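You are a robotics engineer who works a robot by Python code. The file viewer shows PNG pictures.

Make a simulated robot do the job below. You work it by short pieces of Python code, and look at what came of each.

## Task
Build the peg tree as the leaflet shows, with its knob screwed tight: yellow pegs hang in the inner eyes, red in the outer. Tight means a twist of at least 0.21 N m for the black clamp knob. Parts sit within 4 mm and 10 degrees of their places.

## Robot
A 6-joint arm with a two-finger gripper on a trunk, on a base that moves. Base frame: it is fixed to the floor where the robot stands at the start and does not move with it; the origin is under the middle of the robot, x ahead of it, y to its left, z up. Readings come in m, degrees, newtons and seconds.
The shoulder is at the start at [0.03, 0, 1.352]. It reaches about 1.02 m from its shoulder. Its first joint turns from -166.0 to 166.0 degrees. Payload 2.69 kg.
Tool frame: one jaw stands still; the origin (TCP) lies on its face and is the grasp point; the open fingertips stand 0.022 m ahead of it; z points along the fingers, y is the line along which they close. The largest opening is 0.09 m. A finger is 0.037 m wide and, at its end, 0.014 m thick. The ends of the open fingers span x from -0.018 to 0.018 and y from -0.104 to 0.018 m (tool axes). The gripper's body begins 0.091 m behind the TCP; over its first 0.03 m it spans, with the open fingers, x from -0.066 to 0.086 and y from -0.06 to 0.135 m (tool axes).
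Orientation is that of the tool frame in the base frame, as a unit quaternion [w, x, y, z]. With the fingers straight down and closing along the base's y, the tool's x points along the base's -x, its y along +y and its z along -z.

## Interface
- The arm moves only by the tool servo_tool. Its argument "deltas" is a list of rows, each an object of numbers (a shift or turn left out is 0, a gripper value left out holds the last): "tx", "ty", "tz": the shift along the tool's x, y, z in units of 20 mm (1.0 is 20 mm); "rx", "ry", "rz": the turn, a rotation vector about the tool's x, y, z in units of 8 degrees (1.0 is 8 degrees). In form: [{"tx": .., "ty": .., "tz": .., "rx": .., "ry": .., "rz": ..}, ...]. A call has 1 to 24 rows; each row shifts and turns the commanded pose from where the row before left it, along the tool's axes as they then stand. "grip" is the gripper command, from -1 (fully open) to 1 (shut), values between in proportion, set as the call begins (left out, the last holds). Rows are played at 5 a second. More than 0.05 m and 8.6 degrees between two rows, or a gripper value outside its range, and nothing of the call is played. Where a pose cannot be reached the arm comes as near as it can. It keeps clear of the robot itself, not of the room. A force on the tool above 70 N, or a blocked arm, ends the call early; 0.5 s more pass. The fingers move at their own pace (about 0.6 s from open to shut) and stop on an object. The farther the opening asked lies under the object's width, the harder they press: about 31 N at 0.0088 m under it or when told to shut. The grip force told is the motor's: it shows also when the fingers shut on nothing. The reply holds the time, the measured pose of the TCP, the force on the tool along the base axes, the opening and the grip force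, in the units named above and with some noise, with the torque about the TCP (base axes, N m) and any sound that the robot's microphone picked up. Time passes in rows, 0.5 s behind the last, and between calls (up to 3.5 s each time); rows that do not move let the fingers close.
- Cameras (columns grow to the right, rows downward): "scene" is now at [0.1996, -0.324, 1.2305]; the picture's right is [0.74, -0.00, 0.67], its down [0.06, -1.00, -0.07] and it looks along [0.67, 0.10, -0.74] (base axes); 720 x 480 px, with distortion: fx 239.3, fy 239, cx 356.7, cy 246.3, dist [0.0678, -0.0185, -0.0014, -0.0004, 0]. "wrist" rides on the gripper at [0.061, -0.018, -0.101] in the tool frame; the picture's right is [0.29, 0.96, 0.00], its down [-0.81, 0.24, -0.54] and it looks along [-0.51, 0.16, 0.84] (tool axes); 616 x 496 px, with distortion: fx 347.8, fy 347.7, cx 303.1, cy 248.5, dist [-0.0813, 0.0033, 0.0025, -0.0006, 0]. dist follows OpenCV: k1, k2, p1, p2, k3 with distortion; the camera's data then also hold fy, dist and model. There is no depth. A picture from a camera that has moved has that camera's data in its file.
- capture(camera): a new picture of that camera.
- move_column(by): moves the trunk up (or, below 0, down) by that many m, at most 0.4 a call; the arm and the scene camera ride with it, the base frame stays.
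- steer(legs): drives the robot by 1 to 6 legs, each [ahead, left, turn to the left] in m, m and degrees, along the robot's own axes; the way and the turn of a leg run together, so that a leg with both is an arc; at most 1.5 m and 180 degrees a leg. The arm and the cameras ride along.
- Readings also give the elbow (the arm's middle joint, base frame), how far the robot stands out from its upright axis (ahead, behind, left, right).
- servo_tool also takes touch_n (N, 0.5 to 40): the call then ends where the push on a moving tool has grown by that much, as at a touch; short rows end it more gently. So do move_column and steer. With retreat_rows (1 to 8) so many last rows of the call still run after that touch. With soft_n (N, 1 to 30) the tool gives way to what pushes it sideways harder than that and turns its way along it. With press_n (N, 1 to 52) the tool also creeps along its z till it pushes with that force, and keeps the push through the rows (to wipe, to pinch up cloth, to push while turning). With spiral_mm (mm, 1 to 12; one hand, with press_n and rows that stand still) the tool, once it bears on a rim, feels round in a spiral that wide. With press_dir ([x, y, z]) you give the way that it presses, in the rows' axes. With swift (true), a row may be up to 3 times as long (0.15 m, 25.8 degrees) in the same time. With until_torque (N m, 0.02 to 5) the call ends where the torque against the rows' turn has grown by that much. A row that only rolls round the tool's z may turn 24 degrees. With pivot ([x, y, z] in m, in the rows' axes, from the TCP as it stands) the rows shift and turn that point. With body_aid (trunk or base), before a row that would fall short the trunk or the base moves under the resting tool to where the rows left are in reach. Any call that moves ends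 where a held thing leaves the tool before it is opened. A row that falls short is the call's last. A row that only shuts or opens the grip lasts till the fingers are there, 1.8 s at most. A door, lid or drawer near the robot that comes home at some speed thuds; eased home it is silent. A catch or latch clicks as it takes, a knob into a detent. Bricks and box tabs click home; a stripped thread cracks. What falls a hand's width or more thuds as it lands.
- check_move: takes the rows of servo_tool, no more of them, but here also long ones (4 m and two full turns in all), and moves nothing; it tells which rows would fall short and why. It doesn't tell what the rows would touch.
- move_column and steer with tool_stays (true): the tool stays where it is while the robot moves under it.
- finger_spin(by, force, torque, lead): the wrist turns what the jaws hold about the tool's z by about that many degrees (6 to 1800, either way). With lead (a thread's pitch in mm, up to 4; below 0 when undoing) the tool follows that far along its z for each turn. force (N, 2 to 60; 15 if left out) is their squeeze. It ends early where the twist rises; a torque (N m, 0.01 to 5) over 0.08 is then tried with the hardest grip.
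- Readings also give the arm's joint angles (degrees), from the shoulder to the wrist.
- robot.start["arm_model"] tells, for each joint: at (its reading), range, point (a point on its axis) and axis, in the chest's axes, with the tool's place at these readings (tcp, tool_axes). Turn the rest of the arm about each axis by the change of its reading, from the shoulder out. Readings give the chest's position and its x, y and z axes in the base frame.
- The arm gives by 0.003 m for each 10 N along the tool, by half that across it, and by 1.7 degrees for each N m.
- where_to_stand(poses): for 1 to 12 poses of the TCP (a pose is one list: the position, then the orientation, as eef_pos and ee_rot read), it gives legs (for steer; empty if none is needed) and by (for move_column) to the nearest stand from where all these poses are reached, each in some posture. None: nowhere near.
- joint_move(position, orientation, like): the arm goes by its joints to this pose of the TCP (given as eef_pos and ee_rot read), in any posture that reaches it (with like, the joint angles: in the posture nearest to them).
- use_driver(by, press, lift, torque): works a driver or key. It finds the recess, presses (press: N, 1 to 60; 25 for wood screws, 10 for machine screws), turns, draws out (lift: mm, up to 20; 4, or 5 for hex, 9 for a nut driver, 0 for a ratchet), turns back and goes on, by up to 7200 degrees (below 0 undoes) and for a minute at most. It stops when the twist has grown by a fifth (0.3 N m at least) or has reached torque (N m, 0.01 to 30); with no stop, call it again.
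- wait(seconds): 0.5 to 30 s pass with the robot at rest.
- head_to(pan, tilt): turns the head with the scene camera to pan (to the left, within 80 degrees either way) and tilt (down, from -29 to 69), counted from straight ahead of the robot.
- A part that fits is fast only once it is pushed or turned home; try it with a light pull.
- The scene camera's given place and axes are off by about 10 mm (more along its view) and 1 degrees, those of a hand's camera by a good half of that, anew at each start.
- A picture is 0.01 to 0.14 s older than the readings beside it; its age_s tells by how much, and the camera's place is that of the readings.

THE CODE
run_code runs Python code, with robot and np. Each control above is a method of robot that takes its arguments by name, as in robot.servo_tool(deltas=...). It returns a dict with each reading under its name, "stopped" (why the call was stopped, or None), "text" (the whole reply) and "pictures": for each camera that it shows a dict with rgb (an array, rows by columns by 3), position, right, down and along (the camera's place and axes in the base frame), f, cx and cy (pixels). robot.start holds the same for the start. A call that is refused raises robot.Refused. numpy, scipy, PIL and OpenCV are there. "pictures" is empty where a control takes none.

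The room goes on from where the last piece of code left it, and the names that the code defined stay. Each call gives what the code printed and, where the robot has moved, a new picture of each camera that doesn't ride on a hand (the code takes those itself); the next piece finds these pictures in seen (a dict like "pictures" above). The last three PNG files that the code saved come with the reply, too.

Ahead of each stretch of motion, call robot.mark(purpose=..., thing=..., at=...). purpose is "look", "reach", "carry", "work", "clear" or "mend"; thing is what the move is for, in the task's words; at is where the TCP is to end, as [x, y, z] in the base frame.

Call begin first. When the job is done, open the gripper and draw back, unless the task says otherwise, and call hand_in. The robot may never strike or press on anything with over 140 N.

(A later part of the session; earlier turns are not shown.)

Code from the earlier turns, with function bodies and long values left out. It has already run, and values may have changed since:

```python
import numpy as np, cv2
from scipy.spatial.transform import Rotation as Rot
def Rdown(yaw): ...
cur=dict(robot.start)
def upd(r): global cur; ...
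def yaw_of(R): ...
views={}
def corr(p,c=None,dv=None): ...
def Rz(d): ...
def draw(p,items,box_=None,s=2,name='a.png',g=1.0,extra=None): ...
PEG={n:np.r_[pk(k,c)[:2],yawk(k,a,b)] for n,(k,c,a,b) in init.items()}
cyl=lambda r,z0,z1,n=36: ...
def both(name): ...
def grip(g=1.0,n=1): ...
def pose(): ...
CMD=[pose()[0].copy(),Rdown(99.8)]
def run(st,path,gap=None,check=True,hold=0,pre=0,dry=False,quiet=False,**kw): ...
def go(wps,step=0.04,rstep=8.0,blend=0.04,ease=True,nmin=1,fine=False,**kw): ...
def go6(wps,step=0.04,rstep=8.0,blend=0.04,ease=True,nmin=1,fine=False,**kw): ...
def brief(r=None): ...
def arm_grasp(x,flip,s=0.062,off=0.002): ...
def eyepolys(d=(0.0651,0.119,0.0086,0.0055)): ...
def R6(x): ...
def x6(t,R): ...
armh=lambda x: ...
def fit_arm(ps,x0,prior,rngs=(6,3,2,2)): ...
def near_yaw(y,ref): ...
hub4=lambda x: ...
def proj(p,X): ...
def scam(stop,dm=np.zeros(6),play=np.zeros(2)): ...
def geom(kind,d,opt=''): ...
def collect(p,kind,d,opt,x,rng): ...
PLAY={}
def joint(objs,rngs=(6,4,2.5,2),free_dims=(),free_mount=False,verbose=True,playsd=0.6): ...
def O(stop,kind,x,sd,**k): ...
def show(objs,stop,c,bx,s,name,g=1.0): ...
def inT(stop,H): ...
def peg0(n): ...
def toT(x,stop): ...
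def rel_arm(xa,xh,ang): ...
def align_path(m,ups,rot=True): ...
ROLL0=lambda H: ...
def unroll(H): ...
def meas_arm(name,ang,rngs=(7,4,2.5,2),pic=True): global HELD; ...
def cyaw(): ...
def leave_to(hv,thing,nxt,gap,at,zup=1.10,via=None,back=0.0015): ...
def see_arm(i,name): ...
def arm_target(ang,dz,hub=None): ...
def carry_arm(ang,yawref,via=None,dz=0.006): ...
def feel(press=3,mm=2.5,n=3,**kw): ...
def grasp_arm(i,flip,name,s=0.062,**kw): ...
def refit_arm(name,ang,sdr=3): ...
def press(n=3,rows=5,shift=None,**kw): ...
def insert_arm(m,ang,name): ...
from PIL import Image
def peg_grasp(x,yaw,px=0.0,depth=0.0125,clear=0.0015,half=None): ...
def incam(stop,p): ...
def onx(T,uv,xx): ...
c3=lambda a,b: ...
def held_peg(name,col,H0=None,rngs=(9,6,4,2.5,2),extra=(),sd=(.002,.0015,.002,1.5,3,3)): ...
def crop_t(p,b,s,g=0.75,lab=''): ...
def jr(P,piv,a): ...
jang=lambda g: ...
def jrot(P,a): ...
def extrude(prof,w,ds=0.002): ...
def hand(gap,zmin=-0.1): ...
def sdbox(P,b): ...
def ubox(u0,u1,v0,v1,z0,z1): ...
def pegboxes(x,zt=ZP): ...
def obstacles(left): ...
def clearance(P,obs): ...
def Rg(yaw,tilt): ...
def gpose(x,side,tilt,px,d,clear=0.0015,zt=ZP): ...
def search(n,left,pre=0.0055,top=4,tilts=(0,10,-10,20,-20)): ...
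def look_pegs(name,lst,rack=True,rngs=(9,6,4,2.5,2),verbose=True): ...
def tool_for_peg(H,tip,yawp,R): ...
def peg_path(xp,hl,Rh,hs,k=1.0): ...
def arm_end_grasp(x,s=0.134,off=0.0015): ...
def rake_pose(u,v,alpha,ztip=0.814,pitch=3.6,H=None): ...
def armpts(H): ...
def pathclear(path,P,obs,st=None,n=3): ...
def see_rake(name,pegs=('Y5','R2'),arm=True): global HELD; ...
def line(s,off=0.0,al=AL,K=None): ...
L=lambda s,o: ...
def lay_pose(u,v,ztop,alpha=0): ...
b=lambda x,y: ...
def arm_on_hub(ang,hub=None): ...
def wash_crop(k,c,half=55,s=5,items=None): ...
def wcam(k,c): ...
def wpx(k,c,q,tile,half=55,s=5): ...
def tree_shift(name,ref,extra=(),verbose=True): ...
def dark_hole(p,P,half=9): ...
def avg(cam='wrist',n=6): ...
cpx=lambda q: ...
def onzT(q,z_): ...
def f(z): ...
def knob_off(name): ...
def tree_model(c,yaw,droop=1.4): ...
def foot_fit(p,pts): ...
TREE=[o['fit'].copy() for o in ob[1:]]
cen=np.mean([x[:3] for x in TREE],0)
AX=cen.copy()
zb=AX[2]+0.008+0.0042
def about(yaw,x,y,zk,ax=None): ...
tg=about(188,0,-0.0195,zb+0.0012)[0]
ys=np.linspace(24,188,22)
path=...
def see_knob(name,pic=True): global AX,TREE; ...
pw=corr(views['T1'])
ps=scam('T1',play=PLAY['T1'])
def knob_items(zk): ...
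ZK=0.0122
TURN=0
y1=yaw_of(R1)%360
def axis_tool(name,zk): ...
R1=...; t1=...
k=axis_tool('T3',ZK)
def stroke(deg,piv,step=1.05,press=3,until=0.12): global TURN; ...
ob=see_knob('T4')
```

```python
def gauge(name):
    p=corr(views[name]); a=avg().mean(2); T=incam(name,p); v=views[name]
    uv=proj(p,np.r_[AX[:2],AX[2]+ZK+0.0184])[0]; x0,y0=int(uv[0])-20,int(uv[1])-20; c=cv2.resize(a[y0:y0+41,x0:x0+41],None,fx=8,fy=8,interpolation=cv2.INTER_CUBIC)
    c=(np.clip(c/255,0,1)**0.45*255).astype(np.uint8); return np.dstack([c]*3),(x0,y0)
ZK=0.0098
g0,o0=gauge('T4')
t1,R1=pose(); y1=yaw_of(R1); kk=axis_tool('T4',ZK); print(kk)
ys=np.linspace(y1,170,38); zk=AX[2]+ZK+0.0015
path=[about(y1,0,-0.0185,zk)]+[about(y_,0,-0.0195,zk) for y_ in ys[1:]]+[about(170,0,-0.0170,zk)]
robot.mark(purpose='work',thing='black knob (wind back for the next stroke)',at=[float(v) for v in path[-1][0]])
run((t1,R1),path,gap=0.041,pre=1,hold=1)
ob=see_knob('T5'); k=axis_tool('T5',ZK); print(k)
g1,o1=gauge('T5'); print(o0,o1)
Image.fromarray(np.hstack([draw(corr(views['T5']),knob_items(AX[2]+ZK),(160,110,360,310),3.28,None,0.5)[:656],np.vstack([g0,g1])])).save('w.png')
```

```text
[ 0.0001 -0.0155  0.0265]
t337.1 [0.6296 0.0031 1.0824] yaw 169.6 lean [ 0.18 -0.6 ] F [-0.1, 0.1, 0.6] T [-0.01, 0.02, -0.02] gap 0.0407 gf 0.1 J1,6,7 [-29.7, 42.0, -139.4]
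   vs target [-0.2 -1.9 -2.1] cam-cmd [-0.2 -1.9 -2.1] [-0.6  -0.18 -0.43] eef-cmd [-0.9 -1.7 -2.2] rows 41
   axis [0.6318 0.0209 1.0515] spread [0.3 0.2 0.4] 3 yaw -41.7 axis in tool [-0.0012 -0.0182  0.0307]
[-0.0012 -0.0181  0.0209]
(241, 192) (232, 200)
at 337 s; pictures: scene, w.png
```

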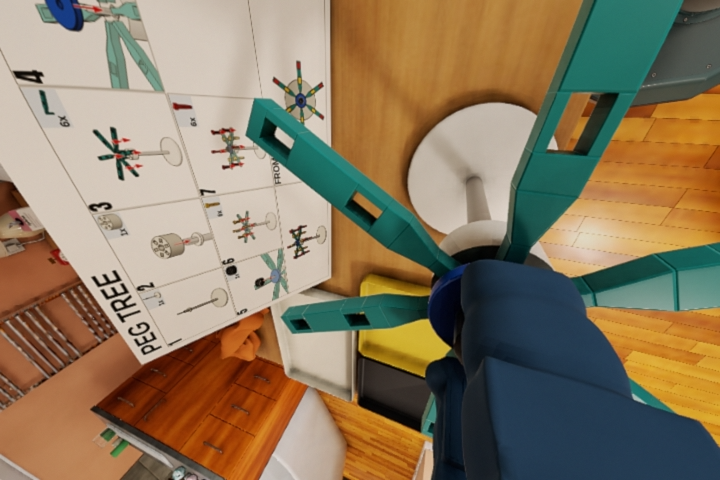

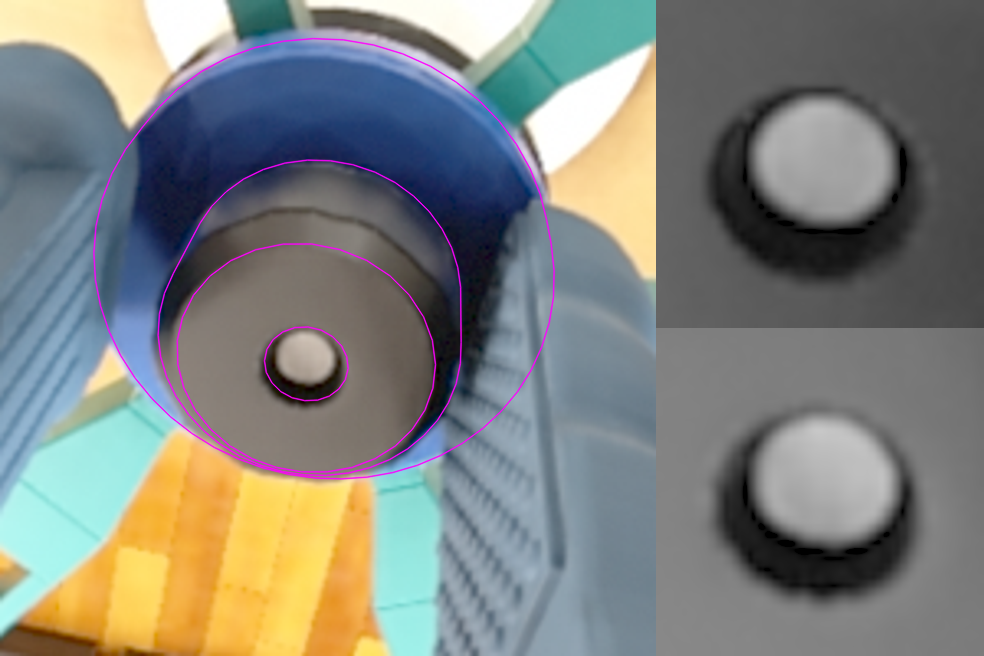

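```python
t1,R1=pose(); Rn=Rot.from_rotvec(0.7*Rot.from_matrix(Rdown(169.6)@R1.T).as_rotvec()).as_matrix()@CMD[1]
run((t1,CMD[1].copy()),[(t1+R1@np.array([-0.001,-0.0016,-0.0025]),Rn)])
grip(1.0)
ob=see_knob('T6'); k=axis_tool('T6',ZK); print(k)
robot.mark(purpose='work',thing='black knob (screw it down)',at=[float(v) for v in about(-60,0,-0.016,AX[2]+ZK)[0]])
k[:2]=[np.clip(k[0],-0.001,0.001),-0.0159]
r=stroke(100,k,press=4,until=0.1)
if not r['stopped']: r=stroke(200,k,step=0.6,press=4,until=0.1)
ob=see_knob('T7'); print(axis_tool('T7',ZK))
g1,o1=gauge('T7')
Image.fromarray(np.hstack([draw(corr(views['T7']),knob_items(AX[2]+0.008),(160,110,360,310),3.28,None,0.5)[:656],np.vstack([g0,g1])])).save('w.png')
```

```text
t337.6 [0.6278 0.0058 1.0862] yaw 169.5 lean [-0.29  0.02] F [1.1, -0.6, 0.5] T [-0.04, 0.03, 0.01] gap 0.0407 gf 0.0 J1,6,7 [-29.6, 42.6, -140.2]
   vs target [-1.   1.   1.4] cam-cmd [-1.2 -0.5 -0.2] [-0.31  0.19 -0.42] eef-cmd [ 0.3 -1.3 -0.2] rows 1
t338.4 [0.6276 0.0064 1.085 ] yaw 169.6 lean [-0.28 -0.27] F [1.2, 0.7, 0.5] T [-0.16, 0.0, 0.0] gap 0.0319 gf 31.0 J1,6,7 [-29.8, 42.7, -139.8]
    ['mean force: [0.68, -0.5, 0.06]']
   axis [0.6307 0.0218 1.0517] spread [0.8 0.9 2. ] 3 yaw -41.6 axis in tool [ 0.0004 -0.0159  0.0333]
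[ 0.0004 -0.0159  0.0235]
t342.2 [0.6164 0.0274 1.0864] yaw 69.9 lean [-0.12  0.05] F [-1.6, 1.8, 3.1] T [-0.07, 0.03, 0.01] gap 0.0319 gf 31.2 J1,6,7 [-32.6, 42.1, -37.6]
   turned 99.4 in all 419.0
t347.0 [0.6401 0.0348 1.0853] yaw -32.7 lean [-0.45  0.21] F [-3.1, 2.6, 5.2] T [0.0, 0.04, -0.02] gap 0.0319 gf 30.8 J1,6,7 [-31.8, 44.3, 64.0]
t351.6 [0.6431 0.0116 1.0849] yaw -130.0 lean [0.13 0.07] F [0.7, 0.9, 3.3] T [0.05, -0.1, 0.0] gap 0.0319 gf 31.0 J1,6,7 [-29.5, 43.2, 159.4]
   turned 200.1 in all 619.1
   axis [0.6313 0.0218 1.051 ] spread [0.6 1.  1.3] 3 yaw -41.9 axis in tool [ 0.0001 -0.0156  0.0338]
[ 0.0001 -0.0156  0.024 ]
at 352 s; pictures: scene, w.png
```

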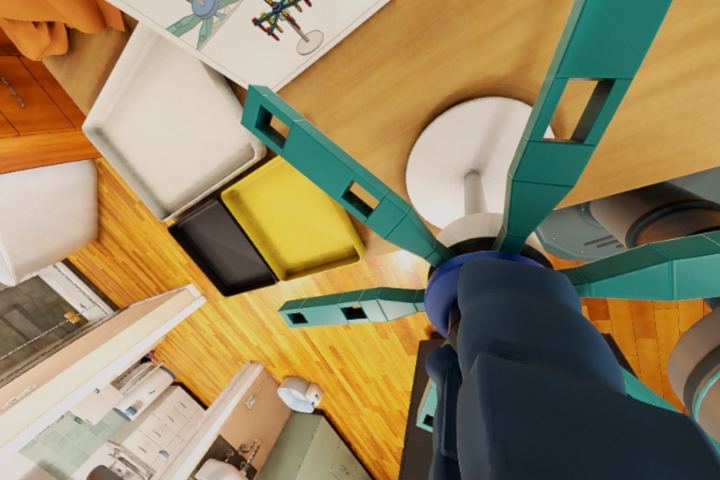

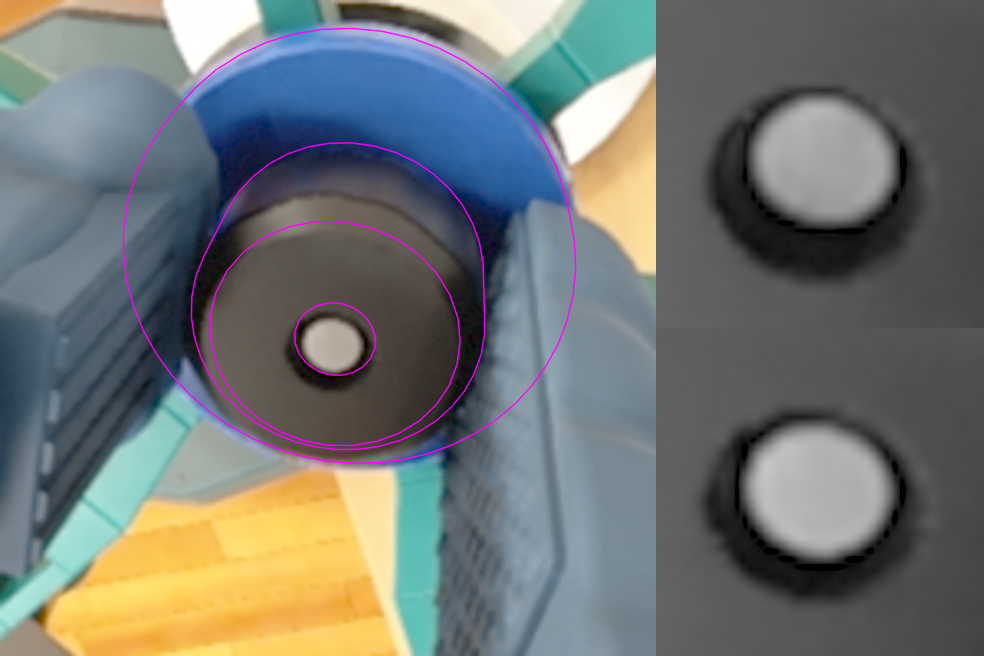

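```python
def windback(to,name,ktip=0.0012):
    t1,R1=pose(); y1=yaw_of(R1); y1+=360*np.round((-(cur['joint angles'][0]+cur['joint angles'][6])-y1)/360)
    n=int(np.ceil((to-y1)/8.2))+1; ys=np.linspace(y1,to,n); zk=AX[2]+ZK+ktip
    path=[about(y1,0,-0.0185,zk)]+[about(y_,0,-0.0195,zk) for y_ in ys[1:]]+[about(to,0,-0.0168,zk)]
    robot.mark(purpose='work',thing='black knob (wind back for the next stroke)',at=[float(v) for v in path[-1][0]])
    run((t1-[0,0,0.0012],R1),path,gap=0.041,pre=1,hold=1)
    see_knob(name); k=axis_tool(name,ZK); print('   knob in tool',k)
    if abs(k[1]+0.0168)>0.0009 or abs(k[2]-0.0222-ktip)>0.0009:
        t1,R1=pose(); run((t1,CMD[1].copy()),[(t1+R1@np.array([k[0]*0.5,k[1]+0.0166,k[2]-0.0222-ktip]),CMD[1].copy())])
    grip(1.0); see_knob(name+'b'); k=axis_tool(name+'b',ZK); print('   knob in tool',k)
    k[:2]=[np.clip(k[0],-0.001,0.001),-0.0159]; return k
ZK=0.0103
k=windback(188,'T8')
robot.mark(purpose='work',thing='black knob (screw it down)',at=[float(v) for v in about(-132,0,-0.016,AX[2]+ZK)[0]])
r=stroke(320,k,step=0.85,press=4,until=0.1)
ob=see_knob('T9'); print(axis_tool('T9',ZK))
g0=g1; g1,o1=gauge('T9')
Image.fromarray(np.hstack([draw(corr(views['T9']),knob_items(AX[2]+0.009),(160,110,360,310),3.28,None,0.5)[:656],np.vstack([g0,g1])])).save('w.png')
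```

```text
t361.1 [0.6335 0.0039 1.0853] yaw -172.3 lean [-0.5   0.03] F [0.2, -0.2, 0.3] T [0.04, -0.02, -0.01] gap 0.0408 gf 0.1 J1,6,7 [-29.0, 42.8, -159.0]
   vs target [-0.2 -1.2  0.5] cam-cmd [-0.2 -1.2 -0.7] [ 0.03  0.5  -0.27] eef-cmd [-0.2 -2.5 -1.5] rows 43
   axis [0.6306 0.0222 1.0528] spread [0.4 0.2 0.9] 5 yaw -41.5 axis in tool [-0.0001 -0.0185  0.0325]
   knob in tool [-0.0002 -0.0185  0.0222]
t361.6 [0.635  0.0057 1.0856] yaw -172.5 lean [-0.52  0.06] F [0.1, -1.6, 0.2] T [-0.04, 0.02, -0.02] gap 0.0408 gf 0.1 J1,6,7 [-29.3, 43.0, -158.6]
   vs target [ 1.9 -0.  -0.9] cam-cmd [ 1.7 -1.  -1.4] [ 0.05  0.45 -0.51] eef-cmd [ 0.8 -2.7 -2.3] rows 1
t362.4 [0.6334 0.0061 1.0852] yaw -172.6 lean [-0.07 -0.16] F [-0.3, -2.2, -0.1] T [-0.16, 0.01, -0.02] gap 0.0323 gf 31.4 J1,6,7 [-29.6, 42.7, -157.8]
    ['mean force: [0.08, -1.96, 0.22]']
   axis [0.631  0.0222 1.0523] spread [0.5 0.2 0.8] 5 yaw -41.6 axis in tool [-0.0003 -0.0164  0.0329]
   knob in tool [-0.0003 -0.0163  0.0226]
t366.2 [0.6153 0.0258 1.0849] yaw 77.7 lean [-0.23 -0.06] F [-2.9, -0.1, 4.2] T [0.05, -0.01, 0.05] gap 0.0323 gf 31.4 J1,6,7 [-32.5, 42.1, -45.4]
t370.0 [0.6407 0.0347 1.0844] yaw -35.8 lean [-0.1   0.35] F [-2.4, 0.9, 4.5] T [0.01, -0.01, -0.04] gap 0.0323 gf 30.9 J1,6,7 [-31.9, 43.8, 67.3]
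t373.4 [0.6434 0.0119 1.0827] yaw -132.7 lean [-0.03  0.19] F [-0.8, -0.1, 4.1] T [0.0, 0.0, -0.01] gap 0.0323 gf 31.5 J1,6,7 [-29.4, 43.1, 161.8]
   turned 319.8 in all 938.9
   axis [0.632  0.0224 1.0504] spread [0.1 0.1 0.5] 2 yaw -42.1 axis in tool [-0.0001 -0.0154  0.0324]
[-0.0001 -0.0154  0.0221]
at 373 s; pictures: scene, w.png
```

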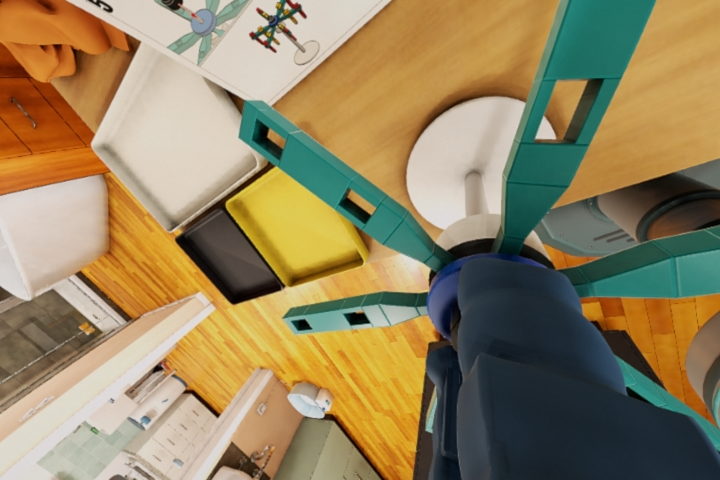

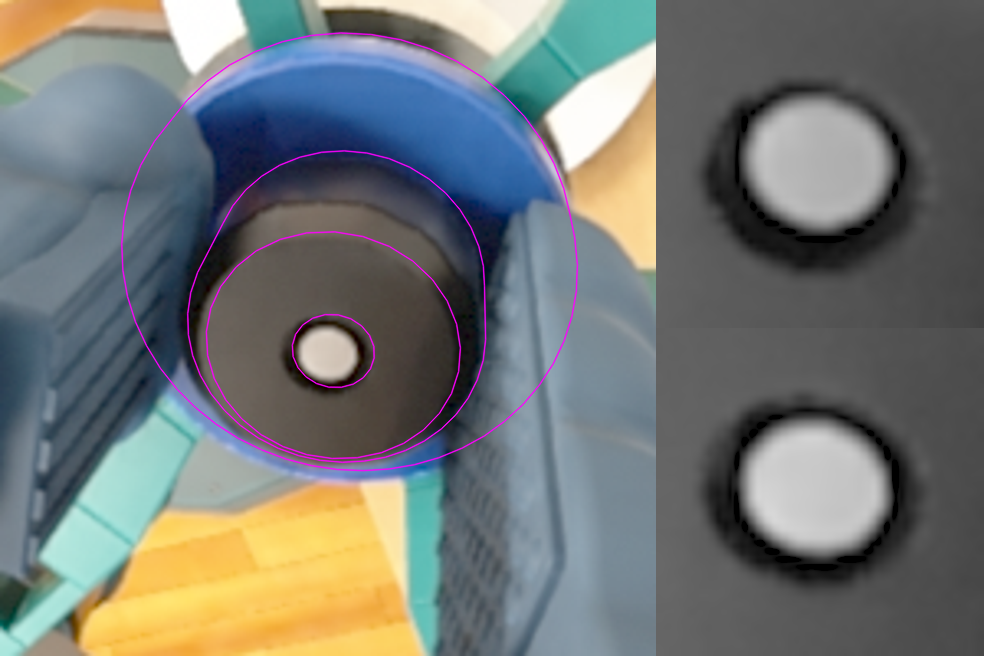

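```python
ZK=0.009
k=windback(188,'U1',0.0018)
robot.mark(purpose='work',thing='black knob (screw it down)',at=[float(v) for v in about(0,0,-0.016,AX[2]+ZK)[0]])
r=stroke(320,k,step=0.6,press=4,until=0.1)
ob=see_knob('U2'); print(axis_tool('U2',ZK))
g0=g1; g1,o1=gauge('U2')
Image.fromarray(np.hstack([draw(corr(views['U2']),knob_items(AX[2]+0.008),(160,110,360,310),3.28,None,0.5)[:656],np.vstack([g0,g1])])).save('w.png')
```

```text
t383.1 [0.6344 0.0053 1.0833] yaw -171.7 lean [-0.2  -0.29] F [-0.9, -0.7, 1.3] T [0.01, 0.0, 0.02] gap 0.0416 gf 0.0 J1,6,7 [-29.5, 42.5, -158.8]
   vs target [ 0.  -0.4 -0. ] cam-cmd [ 0.  -0.4 -1.2] [-0.29  0.2   0.25] eef-cmd [-0.4 -1.3 -1.1] rows 44
   axis [0.6317 0.0219 1.0513] spread [0.5 0.2 0.9] 5 yaw -41.7 axis in tool [-0.0002 -0.017   0.032 ]
   knob in tool [-0.0002 -0.017   0.023 ]
t383.7 [0.6337 0.0059 1.086 ] yaw -171.8 lean [-0.11 -0.2 ] F [0.0, -2.9, -1.1] T [-0.03, 0.0, -0.01] gap 0.0416 gf 0.1 J1,6,7 [-29.4, 42.6, -158.6]
   vs target [-0.5  0.2  1.7] cam-cmd [-0.5 -0.1  0.7] [-0.16  0.08  0.19] eef-cmd [ 1.7 -1.2  0.3] rows 1
t384.6 [0.633  0.0049 1.0854] yaw -171.9 lean [-0.02 -0.48] F [2.5, 1.0, 1.5] T [-0.14, -0.05, -0.01] gap 0.0325 gf 30.9 J1,6,7 [-29.6, 42.9, -158.1]
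    ['mean force: [-0.01, 0.0, 0.0]']
   axis [0.6296 0.0207 1.052 ] spread [0.5 0.2 0.9] 5 yaw -41.6 axis in tool [-0.0011 -0.0164  0.0333]
   knob in tool [-0.0011 -0.0163  0.0243]
t392.0 [0.6156 0.023  1.0857] yaw 80.7 lean [-0.58 -0.2 ] F [-2.8, 3.1, 4.6] T [-0.11, -0.04, 0.11] gap 0.0325 gf 31.1 J1,6,7 [-32.2, 42.5, -48.8]
t397.5 [0.6349 0.037  1.0836] yaw -17.9 lean [-0.5   0.08] F [-0.5, -0.8, 0.9] T [0.02, -0.03, -0.14] gap 0.0325 gf 30.3 J1,6,7 [-32.5, 44.0, 49.9]
    ['stopped in row 22: the torque grew by the amount asked; the commanded pose is now the measured one']
   turned 205.1 in all 1144.0
   axis [0.6315 0.0215 1.0513] spread [0.7 0.3 0.9] 4 yaw -41.9 axis in tool [-0.0018 -0.0157  0.0323]
[-0.0017 -0.0157  0.0233]
at 397 s; pictures: scene, w.png
```

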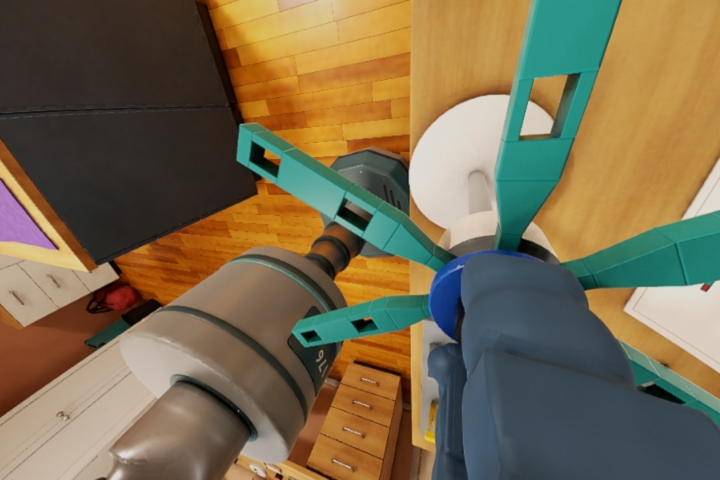

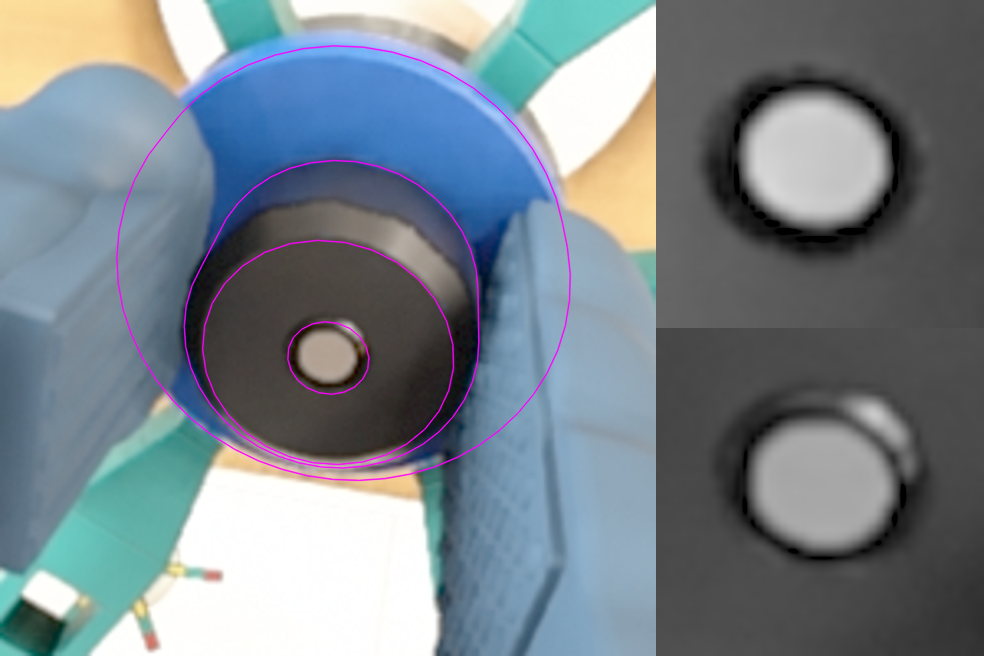

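```python
kp=np.array([-0.0015,-0.0159])
def twist(r):
    R=pose()[1]; rr=R@np.array([kp[0],kp[1],0.015]); return r['wrist_torque'][2]-np.cross(rr,r['contact_force'])[2]
def tighten(deg,press=6):
    global TURN
    n=max(1,int(np.ceil(deg/2)))
    r=upd(robot.servo_tool(deltas=[dict(rz=deg/8/n)]*n,pivot=[float(kp[0]),float(kp[1]),0.015],press_n=press)); TURN+=deg
    print('t',r['time_s'],'yaw %.1f'%yaw_of(pose()[1]),'twist %.3f'%twist(r),'F',r['contact_force'],'T',r['wrist_torque'],'gap',r['finger_gap'],r['stopped'],[l for l in r['text'].split('\n') if 'sound' in l or 'heard' in l]); return twist(r)
robot.mark(purpose='work',thing='black knob (tighten it)',at=[float(v) for v in pose()[0]])
tw=tighten(3)
if tw<0.24: tw=tighten(4)
ob=see_knob('U3')
```

```text
t 398.3 yaw -19.8 twist 0.220 F [-2.4, -1.7, 6.2] T [0.02, 0.01, 0.19] gap 0.0325 None []
t 399.1 yaw -23.9 twist 0.244 F [-2.1, -1.4, 6.4] T [0.06, 0.04, 0.22] gap 0.0325 None []
   axis [0.6307 0.0217 1.0523] spread [0.6 0.3 1. ] 4 yaw -41.9 axis in tool [-0.0018 -0.0158  0.0323]
at 399 s; pictures: scene
```

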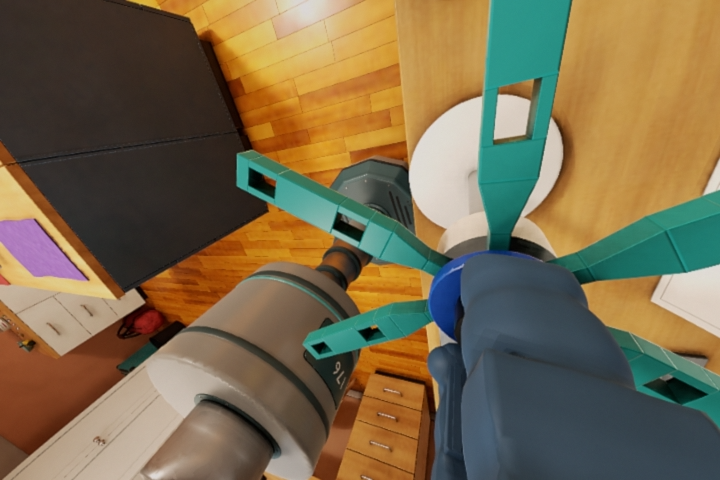

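```python
for i in range(3):
    tw=tighten(5)
    if tw>0.31: break
ob=see_knob('U4')
```

```text
t 400.1 yaw -29.1 twist 0.216 F [-0.8, -2.4, 5.6] T [0.05, 0.06, 0.22] gap 0.0325 None []
t 401.0 yaw -34.2 twist 0.174 F [-1.6, -2.3, 6.4] T [0.06, 0.02, 0.17] gap 0.032 None []
t 402.0 yaw -39.0 twist 0.308 F [-2.9, -2.3, 4.0] T [0.08, 0.03, 0.29] gap 0.032 None []
   axis [0.6304 0.0212 1.0517] spread [0.5 0.5 1.1] 4 yaw -41.9 axis in tool [-0.003  -0.0156  0.0313]
at 402 s; pictures: scene
```

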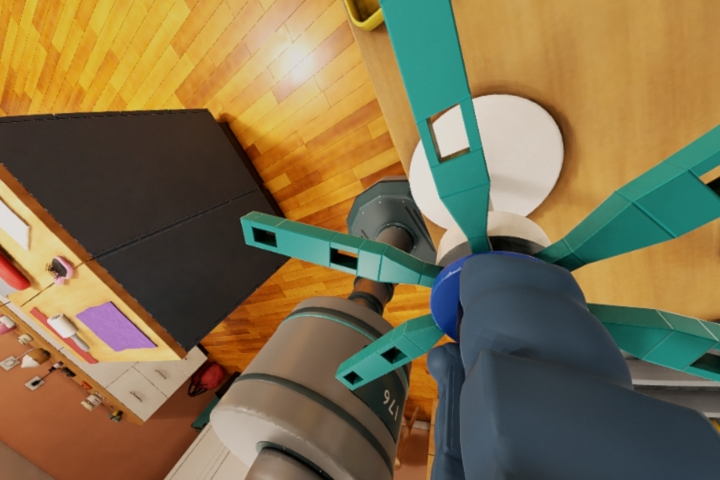

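```python
Image.fromarray(np.hstack([crop_t(views[k],(200,140,320,270),4.4,0.4,k) for k in ('U2','U3','U4')])).save('a.png')
for i in range(3):
    r=upd(robot.wait(seconds=0.5)); print('twist %.3f'%twist(r),r['contact_force'],r['wrist_torque'])
```

```text
twist 0.284 [-4.2, 1.0, 5.3] [0.1, -0.01, 0.22]
twist 0.159 [-2.9, -1.0, 4.7] [0.08, -0.02, 0.13]
twist 0.172 [-2.5, 1.0, 4.5] [0.05, -0.03, 0.13]
at 404 s; pictures: scene, a.png
```

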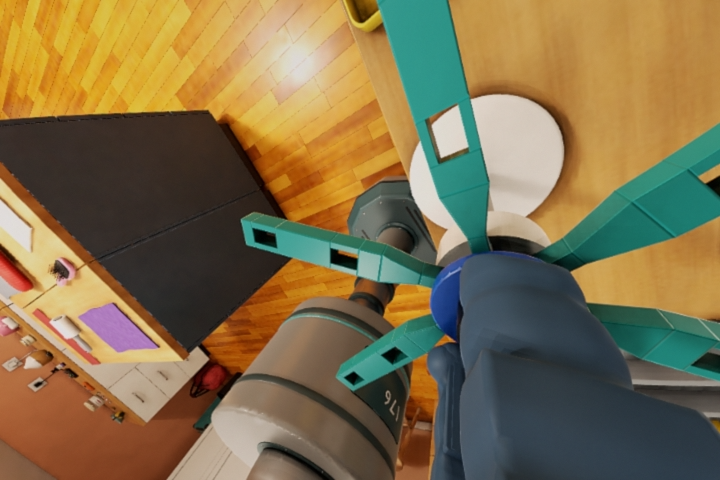

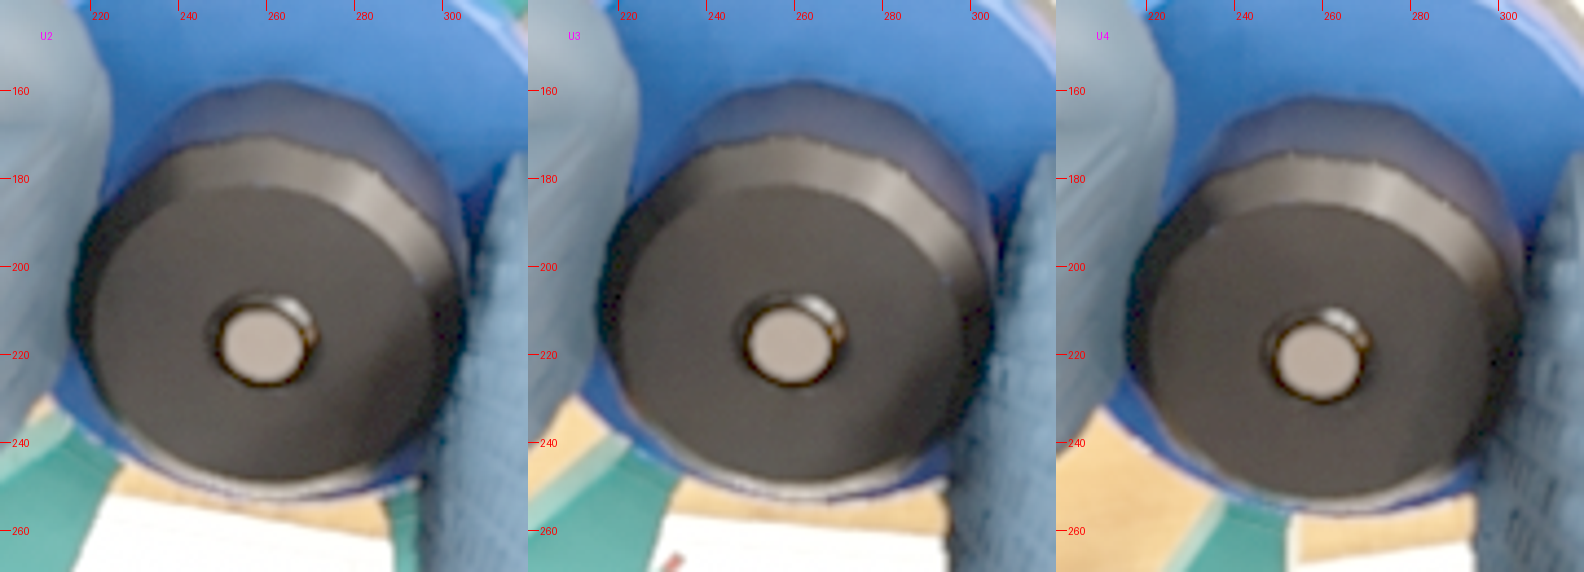

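```python
kp=np.array([-0.0028,-0.0157]); names=['U4']
for i in range(2):
    tw=tighten(5,press=2); nm='U%d'%(5+i); see_knob(nm); names.append(nm)
    if tw>0.36: break
Image.fromarray(np.hstack([crop_t(views[k],(200,140,320,270),4.4,0.4,k) for k in names])).save('a.png')
```

```text
t 404.6 yaw -43.9 twist 0.335 F [-2.6, 0.1, 1.2] T [0.17, -0.02, 0.3] gap 0.0316 None []
   axis [0.6316 0.022  1.0517] spread [0.8 1.1 0.9] 4 yaw -41.9 axis in tool [-0.0035 -0.0154  0.0327]
t 405.6 yaw -48.8 twist 0.445 F [-0.1, 2.4, 1.8] T [0.07, -0.07, 0.42] gap 0.0316 None []
   axis [0.6329 0.0206 1.0513] spread [0.3 0.6 1. ] 4 yaw -42.6 axis in tool [-0.0037 -0.0153  0.0324]
at 406 s; pictures: scene, a.png
```

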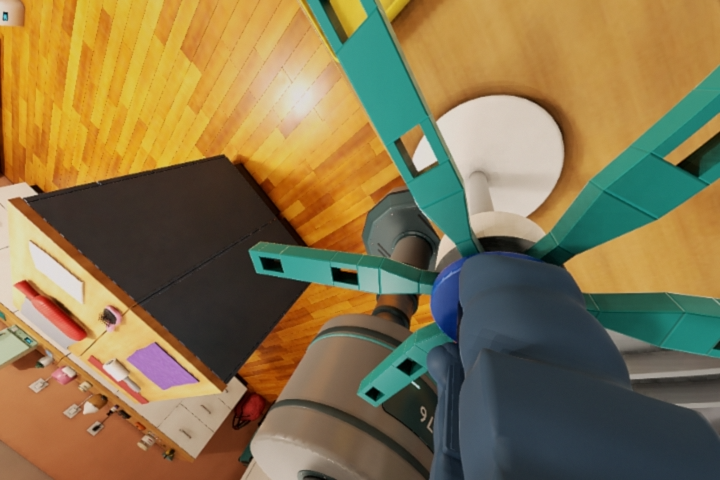

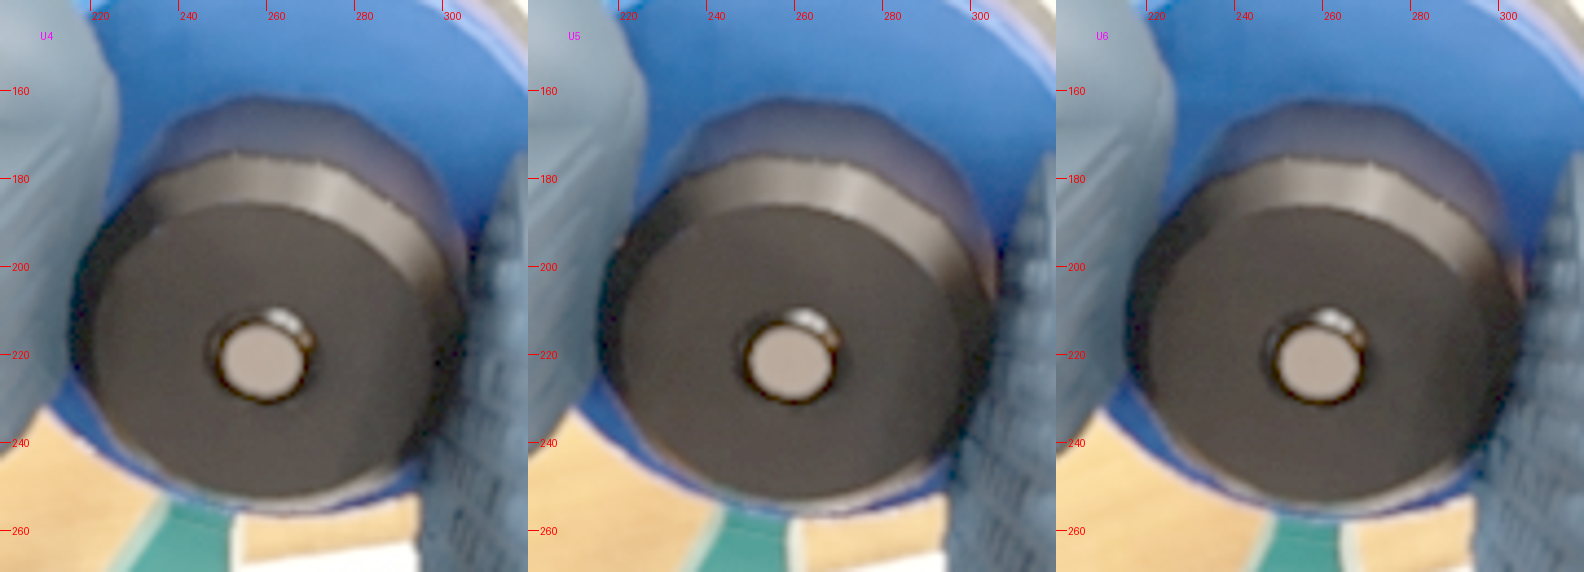

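```python
t1,R1=pose(); CMD[0]=t1.copy(); CMD[1]=R1.copy()
back=np.array([0.6655,0.001,0])-np.r_[AX[:2],0]; print(back)
robot.mark(purpose='mend',thing='peg tree (set the stand back where it stood)',at=[float(v) for v in t1+back])
r=upd(robot.servo_tool(deltas=[dict(rz=-0.09,tz=-0.05),dict(tz=-0.07),dict(tz=-0.07),dict(tz=-0.06),dict(tx=0.0),dict(tx=0.0)])); brief()
ob=see_knob('V1')
```

```text
[ 0.0326 -0.0196  0.    ]
t406.8 [0.6421 0.034  1.0837] yaw -49.0 lean [-0.39  0.68] F [0.3, 3.0, -10.2] T [0.13, -0.11, 0.0] gap 0.0316 gf 31.0 J1,6,7 [-31.4, 43.8, 79.6]
    ['mean force: [-0.74, 2.84, -9.55]']
   axis [0.6328 0.0215 1.0511] spread [0.3 0.7 1.2] 4 yaw -42.6 axis in tool [-0.0037 -0.0153  0.0325]
at 407 s; pictures: scene
```

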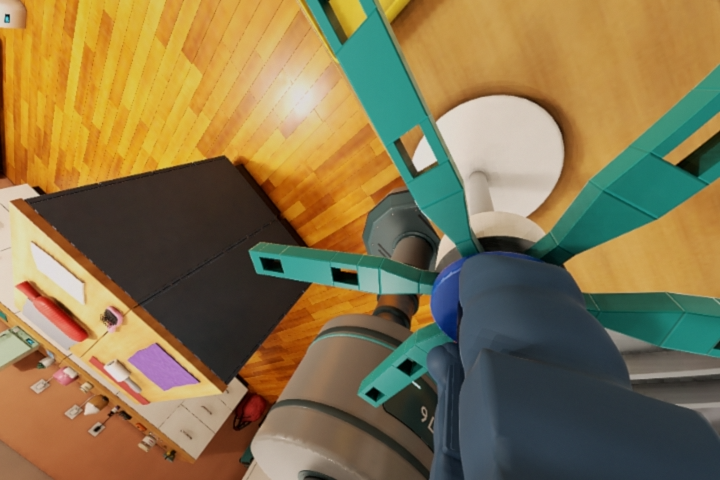

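```python
r=upd(robot.servo_tool(deltas=[dict(tz=-0.06),dict(tz=-0.06),dict(tx=0.0),dict(tx=0.0)])); brief()
ob=see_knob('V2')
```

```text
t407.7 [0.6422 0.0336 1.0838] yaw -49.0 lean [-0.39  0.74] F [-0.1, 0.3, -19.1] T [0.19, -0.1, -0.02] gap 0.0316 gf 30.8 J1,6,7 [-31.4, 43.7, 79.5]
    ['mean force: [-0.08, 0.67, -16.87]']
   axis [0.6329 0.0212 1.0512] spread [0.3 0.7 1.2] 4 yaw -42.6 axis in tool [-0.0037 -0.0153  0.0325]
at 408 s; pictures: scene
```

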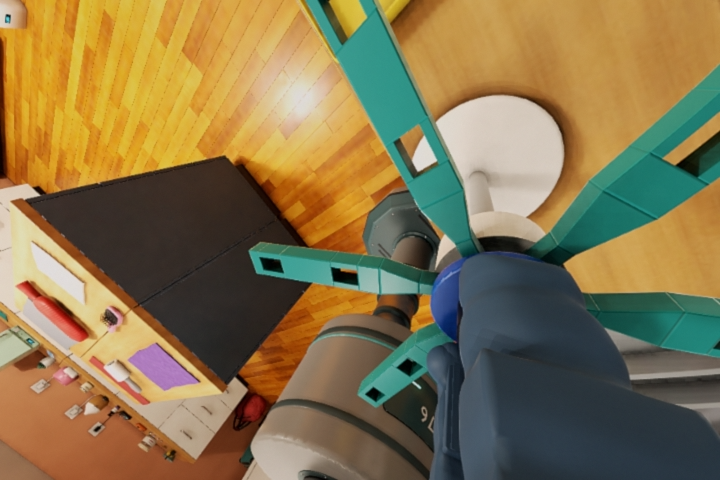

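```python
R1=pose()[1]; w_=np.array([0.4,0.8,1,1,1,1,1,0.8,0.4]); w_/=w_.sum()
def rowb(d): q=R1.T@np.array(d)/0.02; return dict(tx=float(q[0]),ty=float(q[1]),tz=float(q[2]))
rows=[rowb(back*a+([0,0,0.0008] if i==0 else 0)) for i,a in enumerate(w_)]+[dict(tx=0.0)]*2
r=upd(robot.servo_tool(deltas=rows)); brief()
AX=AX+back; TREE=[np.r_[x[:3]+back,x[3:]] for x in TREE]
ob=see_knob('V3'); Image.fromarray(views['V3']['rgb']).resize((924,744)).save('w.png')
```

```text
t410.4 [0.6766 0.0141 1.0851] yaw -49.0 lean [0.  0.4] F [0.0, -0.1, -20.7] T [0.28, -0.25, 0.01] gap 0.0316 gf 30.6 J1,6,7 [-27.8, 45.2, 76.3]
    ['mean force: [0.23, -0.27, -20.46]']
   axis [0.6674 0.0015 1.0521] spread [0.3 0.6 1. ] 4 yaw -42.7 axis in tool [-0.0037 -0.0153  0.0329]
at 410 s; pictures: scene, w.png
```

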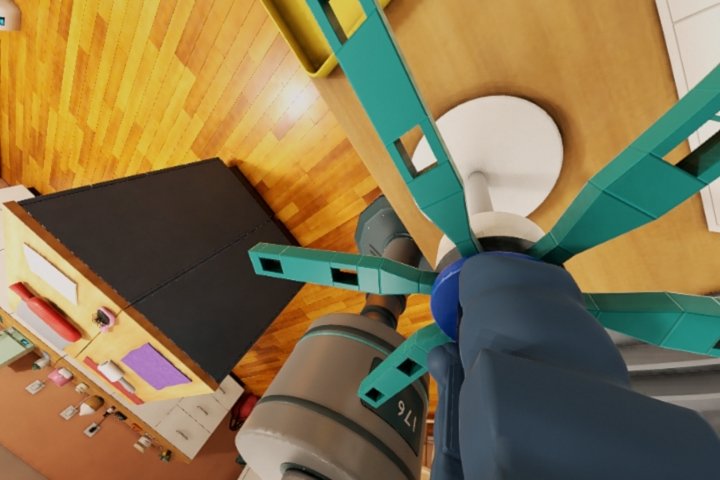

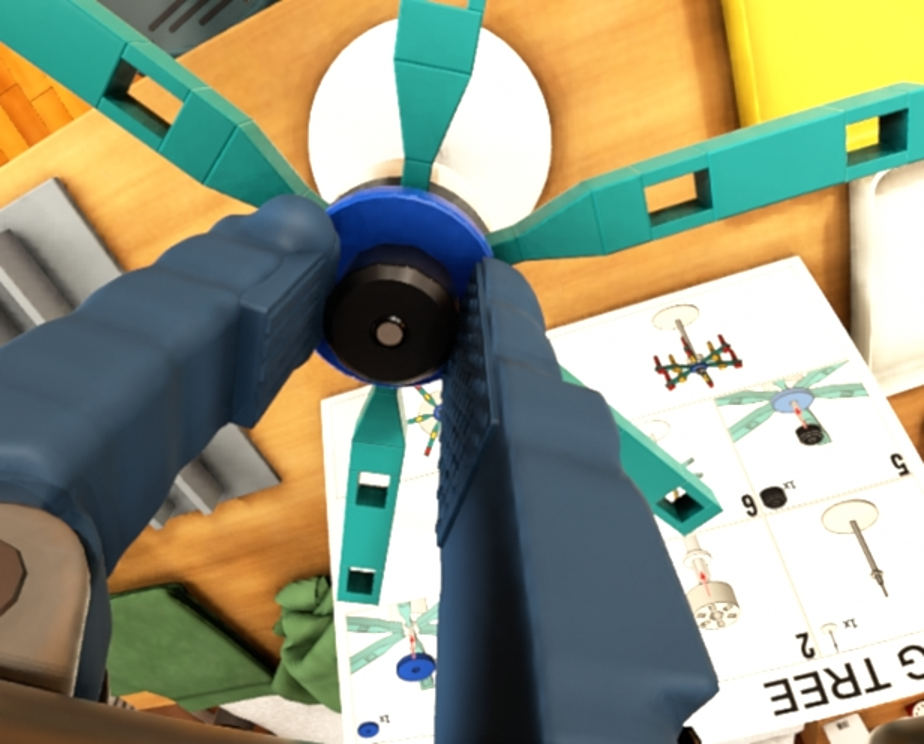

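```python
r=upd(robot.servo_tool(deltas=[dict(tz=0.08)]*4+[dict(tz=0.05),dict(tx=0.0),dict(tx=0.0)])); brief()
p_,R_=pose(); CMD[0]=p_.copy(); CMD[1]=R_.copy()
ob=see_knob('V4')
def gclear(n,left,side,tilt,px,d,clear=0.002,pre=0.0055,dyaw=0):
    x=np.array(PEG[n])+[0,0,dyaw]; t,R,wd=gpose(x,side,tilt,px,d,clear); H=hand(wd+pre,-0.03); obs=obstacles([k for k in left if k!=n]); cc={}
    for dz in (0,0.006,0.012):
        for k,v in clearance(H@R.T+t+[0,0,dz],obs).items(): cc[k]=min(cc.get(k,1),v)
    return {k:round(float(v)*1000,1) for k,v in cc.items() if v<0.009}
left=[k for k in PEG if k!='R6']
print({n:PEG[n].round(4).tolist() for n in PEG})
for px in (-0.014,-0.016,-0.0175,-0.019): print('Y5',px,gclear('Y5',left,180,0,px,0.005))
l2=[k for k in left if k!='Y5']
for side in (90,270):
    for px in (-0.008,-0.005,0.005,0.008): print('Y6',side,px,gclear('Y6',l2,side,0,px,0.005))
l3=[k for k in left if k[0]=='R' or k=='Y4']
for side in (0,180):
  for tilt in (0,10,-10,20,-20):
    for px in (0.006,0.009,0.012):
        px=px*(-1 if side==0 else 1); print('Y4',side,tilt,px,gclear('Y4',l3,side,tilt,px,0.004))
```

```text
t411.8 [0.6764 0.0136 1.0835] yaw -48.9 lean [-0.2   0.46] F [1.5, -0.7, 0.2] T [0.25, -0.14, -0.04] gap 0.0316 gf 30.5 J1,6,7 [-27.8, 45.4, 76.2]
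    ['mean force: [0.89, -0.17, -0.04]']
   axis [0.6671 0.001  1.0509] spread [0.2 0.6 0.8] 4 yaw -42.6 axis in tool [-0.0036 -0.0154  0.0326]
{'Y1': [0.5082, -0.5026, -8.1846], 'Y2': [0.5781, -0.5747, -1.6954], 'Y3': [0.5199, -0.6239, -56.842], 'Y4': [0.5814, -0.6625, -15.9335], 'Y5': [0.7374, -0.4763, 86.8355], 'Y6': [0.7701, -0.4929, -4.5931], 'R1': [0.5488, -0.4518, 52.7233], 'R2': [0.5896, -0.4559, 0.8345], 'R3': [0.5564, -0.5232, 99.1492], 'R4': [0.5483, -0.6386, 76.5371], 'R5': [0.527, -0.6665, -26.5028], 'R6': [0.7009, -0.4724, 24.3351]}
Y5 -0.014 {'Y6': 3.2}
Y5 -0.016 {'Y6': 5.2}
Y5 -0.0175 {'Y6': 6.7}
Y5 -0.019 {'Y6': 8.2}
Y6 90 -0.008 {'plate': -5.0, 'wallb': -2.9}
Y6 90 -0.005 {'plate': -5.0, 'wallb': -2.3}
Y6 90 0.005 {'plate': 1.6, 'wallb': 4.0}
Y6 90 0.008 {'plate': 4.6, 'wallb': 6.6}
Y6 270 -0.008 {'plate': 1.8, 'wallb': 8.8}
Y6 270 -0.005 {'plate': -0.5, 'wallb': 5.8}
Y6 270 0.005 {'plate': -4.7, 'wallb': -3.4}
Y6 270 0.008 {'plate': -5.0, 'wallb': -3.7}
Y4 0 0 -0.006 {'plate': -4.4, 'wallf': -3.7, 'R4': 6.8}
Y4 0 0 -0.009 {'plate': -1.8, 'wallf': -1.8, 'R4': 3.8, 'R5': 7.8}
Y4 0 0 -0.012 {'plate': 1.1, 'wallf': 1.1, 'R4': 0.8, 'R5': 4.9}
Y4 0 10 -0.006 {'plate': -3.3, 'wallf': -3.3, 'R4': 4.5}
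Y4 0 10 -0.009 {'plate': -0.7, 'wallf': -0.7, 'R4': 1.5, 'R5': 8.0}
Y4 0 10 -0.012 {'plate': 2.0, 'wallf': 2.0, 'R4': -1.4, 'R5': 5.1}
Y4 0 -10 -0.006 {'plate': -4.8, 'wallf': -3.7, 'R4': 5.7}
Y4 0 -10 -0.009 {'plate': -3.8, 'wallf': -3.7, 'R4': 2.8, 'R5': 8.2}
Y4 0 -10 -0.012 {'plate': -1.0, 'wallf': -1.0, 'R4': -0.2, 'R5': 5.3}
Y4 0 20 -0.006 {'plate': -2.4, 'wallf': -2.4, 'R4': 3.0}
Y4 0 20 -0.009 {'plate': -0.2, 'wallf': -0.2, 'R4': 0.2}
Y4 0 20 -0.012 {'plate': 2.6, 'wallf': 2.6, 'R4': -2.6, 'R5': 6.7}
Y4 0 -20 -0.006 {'plate': -4.8, 'wallf': -3.2, 'R4': 3.6}
Y4 0 -20 -0.009 {'plate': -4.6, 'wallf': -3.2, 'R4': 0.6}
Y4 0 -20 -0.012 {'plate': -3.3, 'wallf': -3.3, 'R4': -1.6, 'R5': 6.3}
Y4 180 0 0.006 {'plate': -3.2, 'wallf': -3.2, 'R4': 3.1}
Y4 180 0 0.009 {'plate': -2.1, 'wallf': -2.1, 'R4': 0.1}
Y4 180 0 0.012 {'plate': -0.8, 'wallf': -0.8, 'R4': -2.9, 'R5': 8.1}
Y4 180 10 0.006 {'plate': -3.7, 'wallf': -3.7, 'R4': 3.5}
Y4 180 10 0.009 {'plate': -1.7, 'wallf': -1.7, 'R4': 0.6}
Y4 180 10 0.012 {'plate': -0.5, 'wallf': -0.5, 'R4': -2.4, 'R5': 6.9}
Y4 180 -10 0.006 {'plate': -4.2, 'wallf': -3.5, 'R4': 3.3}
Y4 180 -10 0.009 {'plate': -2.5, 'wallf': -2.5, 'R4': 0.3, 'R5': 8.8}
Y4 180 -10 0.012 {'plate': -0.8, 'wallf': -0.8, 'R4': -2.1, 'R5': 5.9}
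Y4 180 20 0.006 {'plate': -4.8, 'wallf': -3.2, 'R4': 4.5}
Y4 180 20 0.009 {'plate': -3.3, 'wallf': -3.3, 'R4': 1.7, 'R5': 7.5}
Y4 180 20 0.012 {'plate': -0.5, 'wallf': -0.5, 'R4': -1.1, 'R5': 4.5}
Y4 180 -20 0.006 {'plate': -4.4, 'wallf': -3.7, 'R4': 4.2}
Y4 180 -20 0.009 {'plate': -2.8, 'wallf': -2.8, 'R4': 1.7, 'R5': 7.5}
Y4 180 -20 0.012 {'plate': -0.7, 'wallf': -0.7, 'R4': -0.2, 'R5': 4.7}
at 412 s; pictures: scene
```

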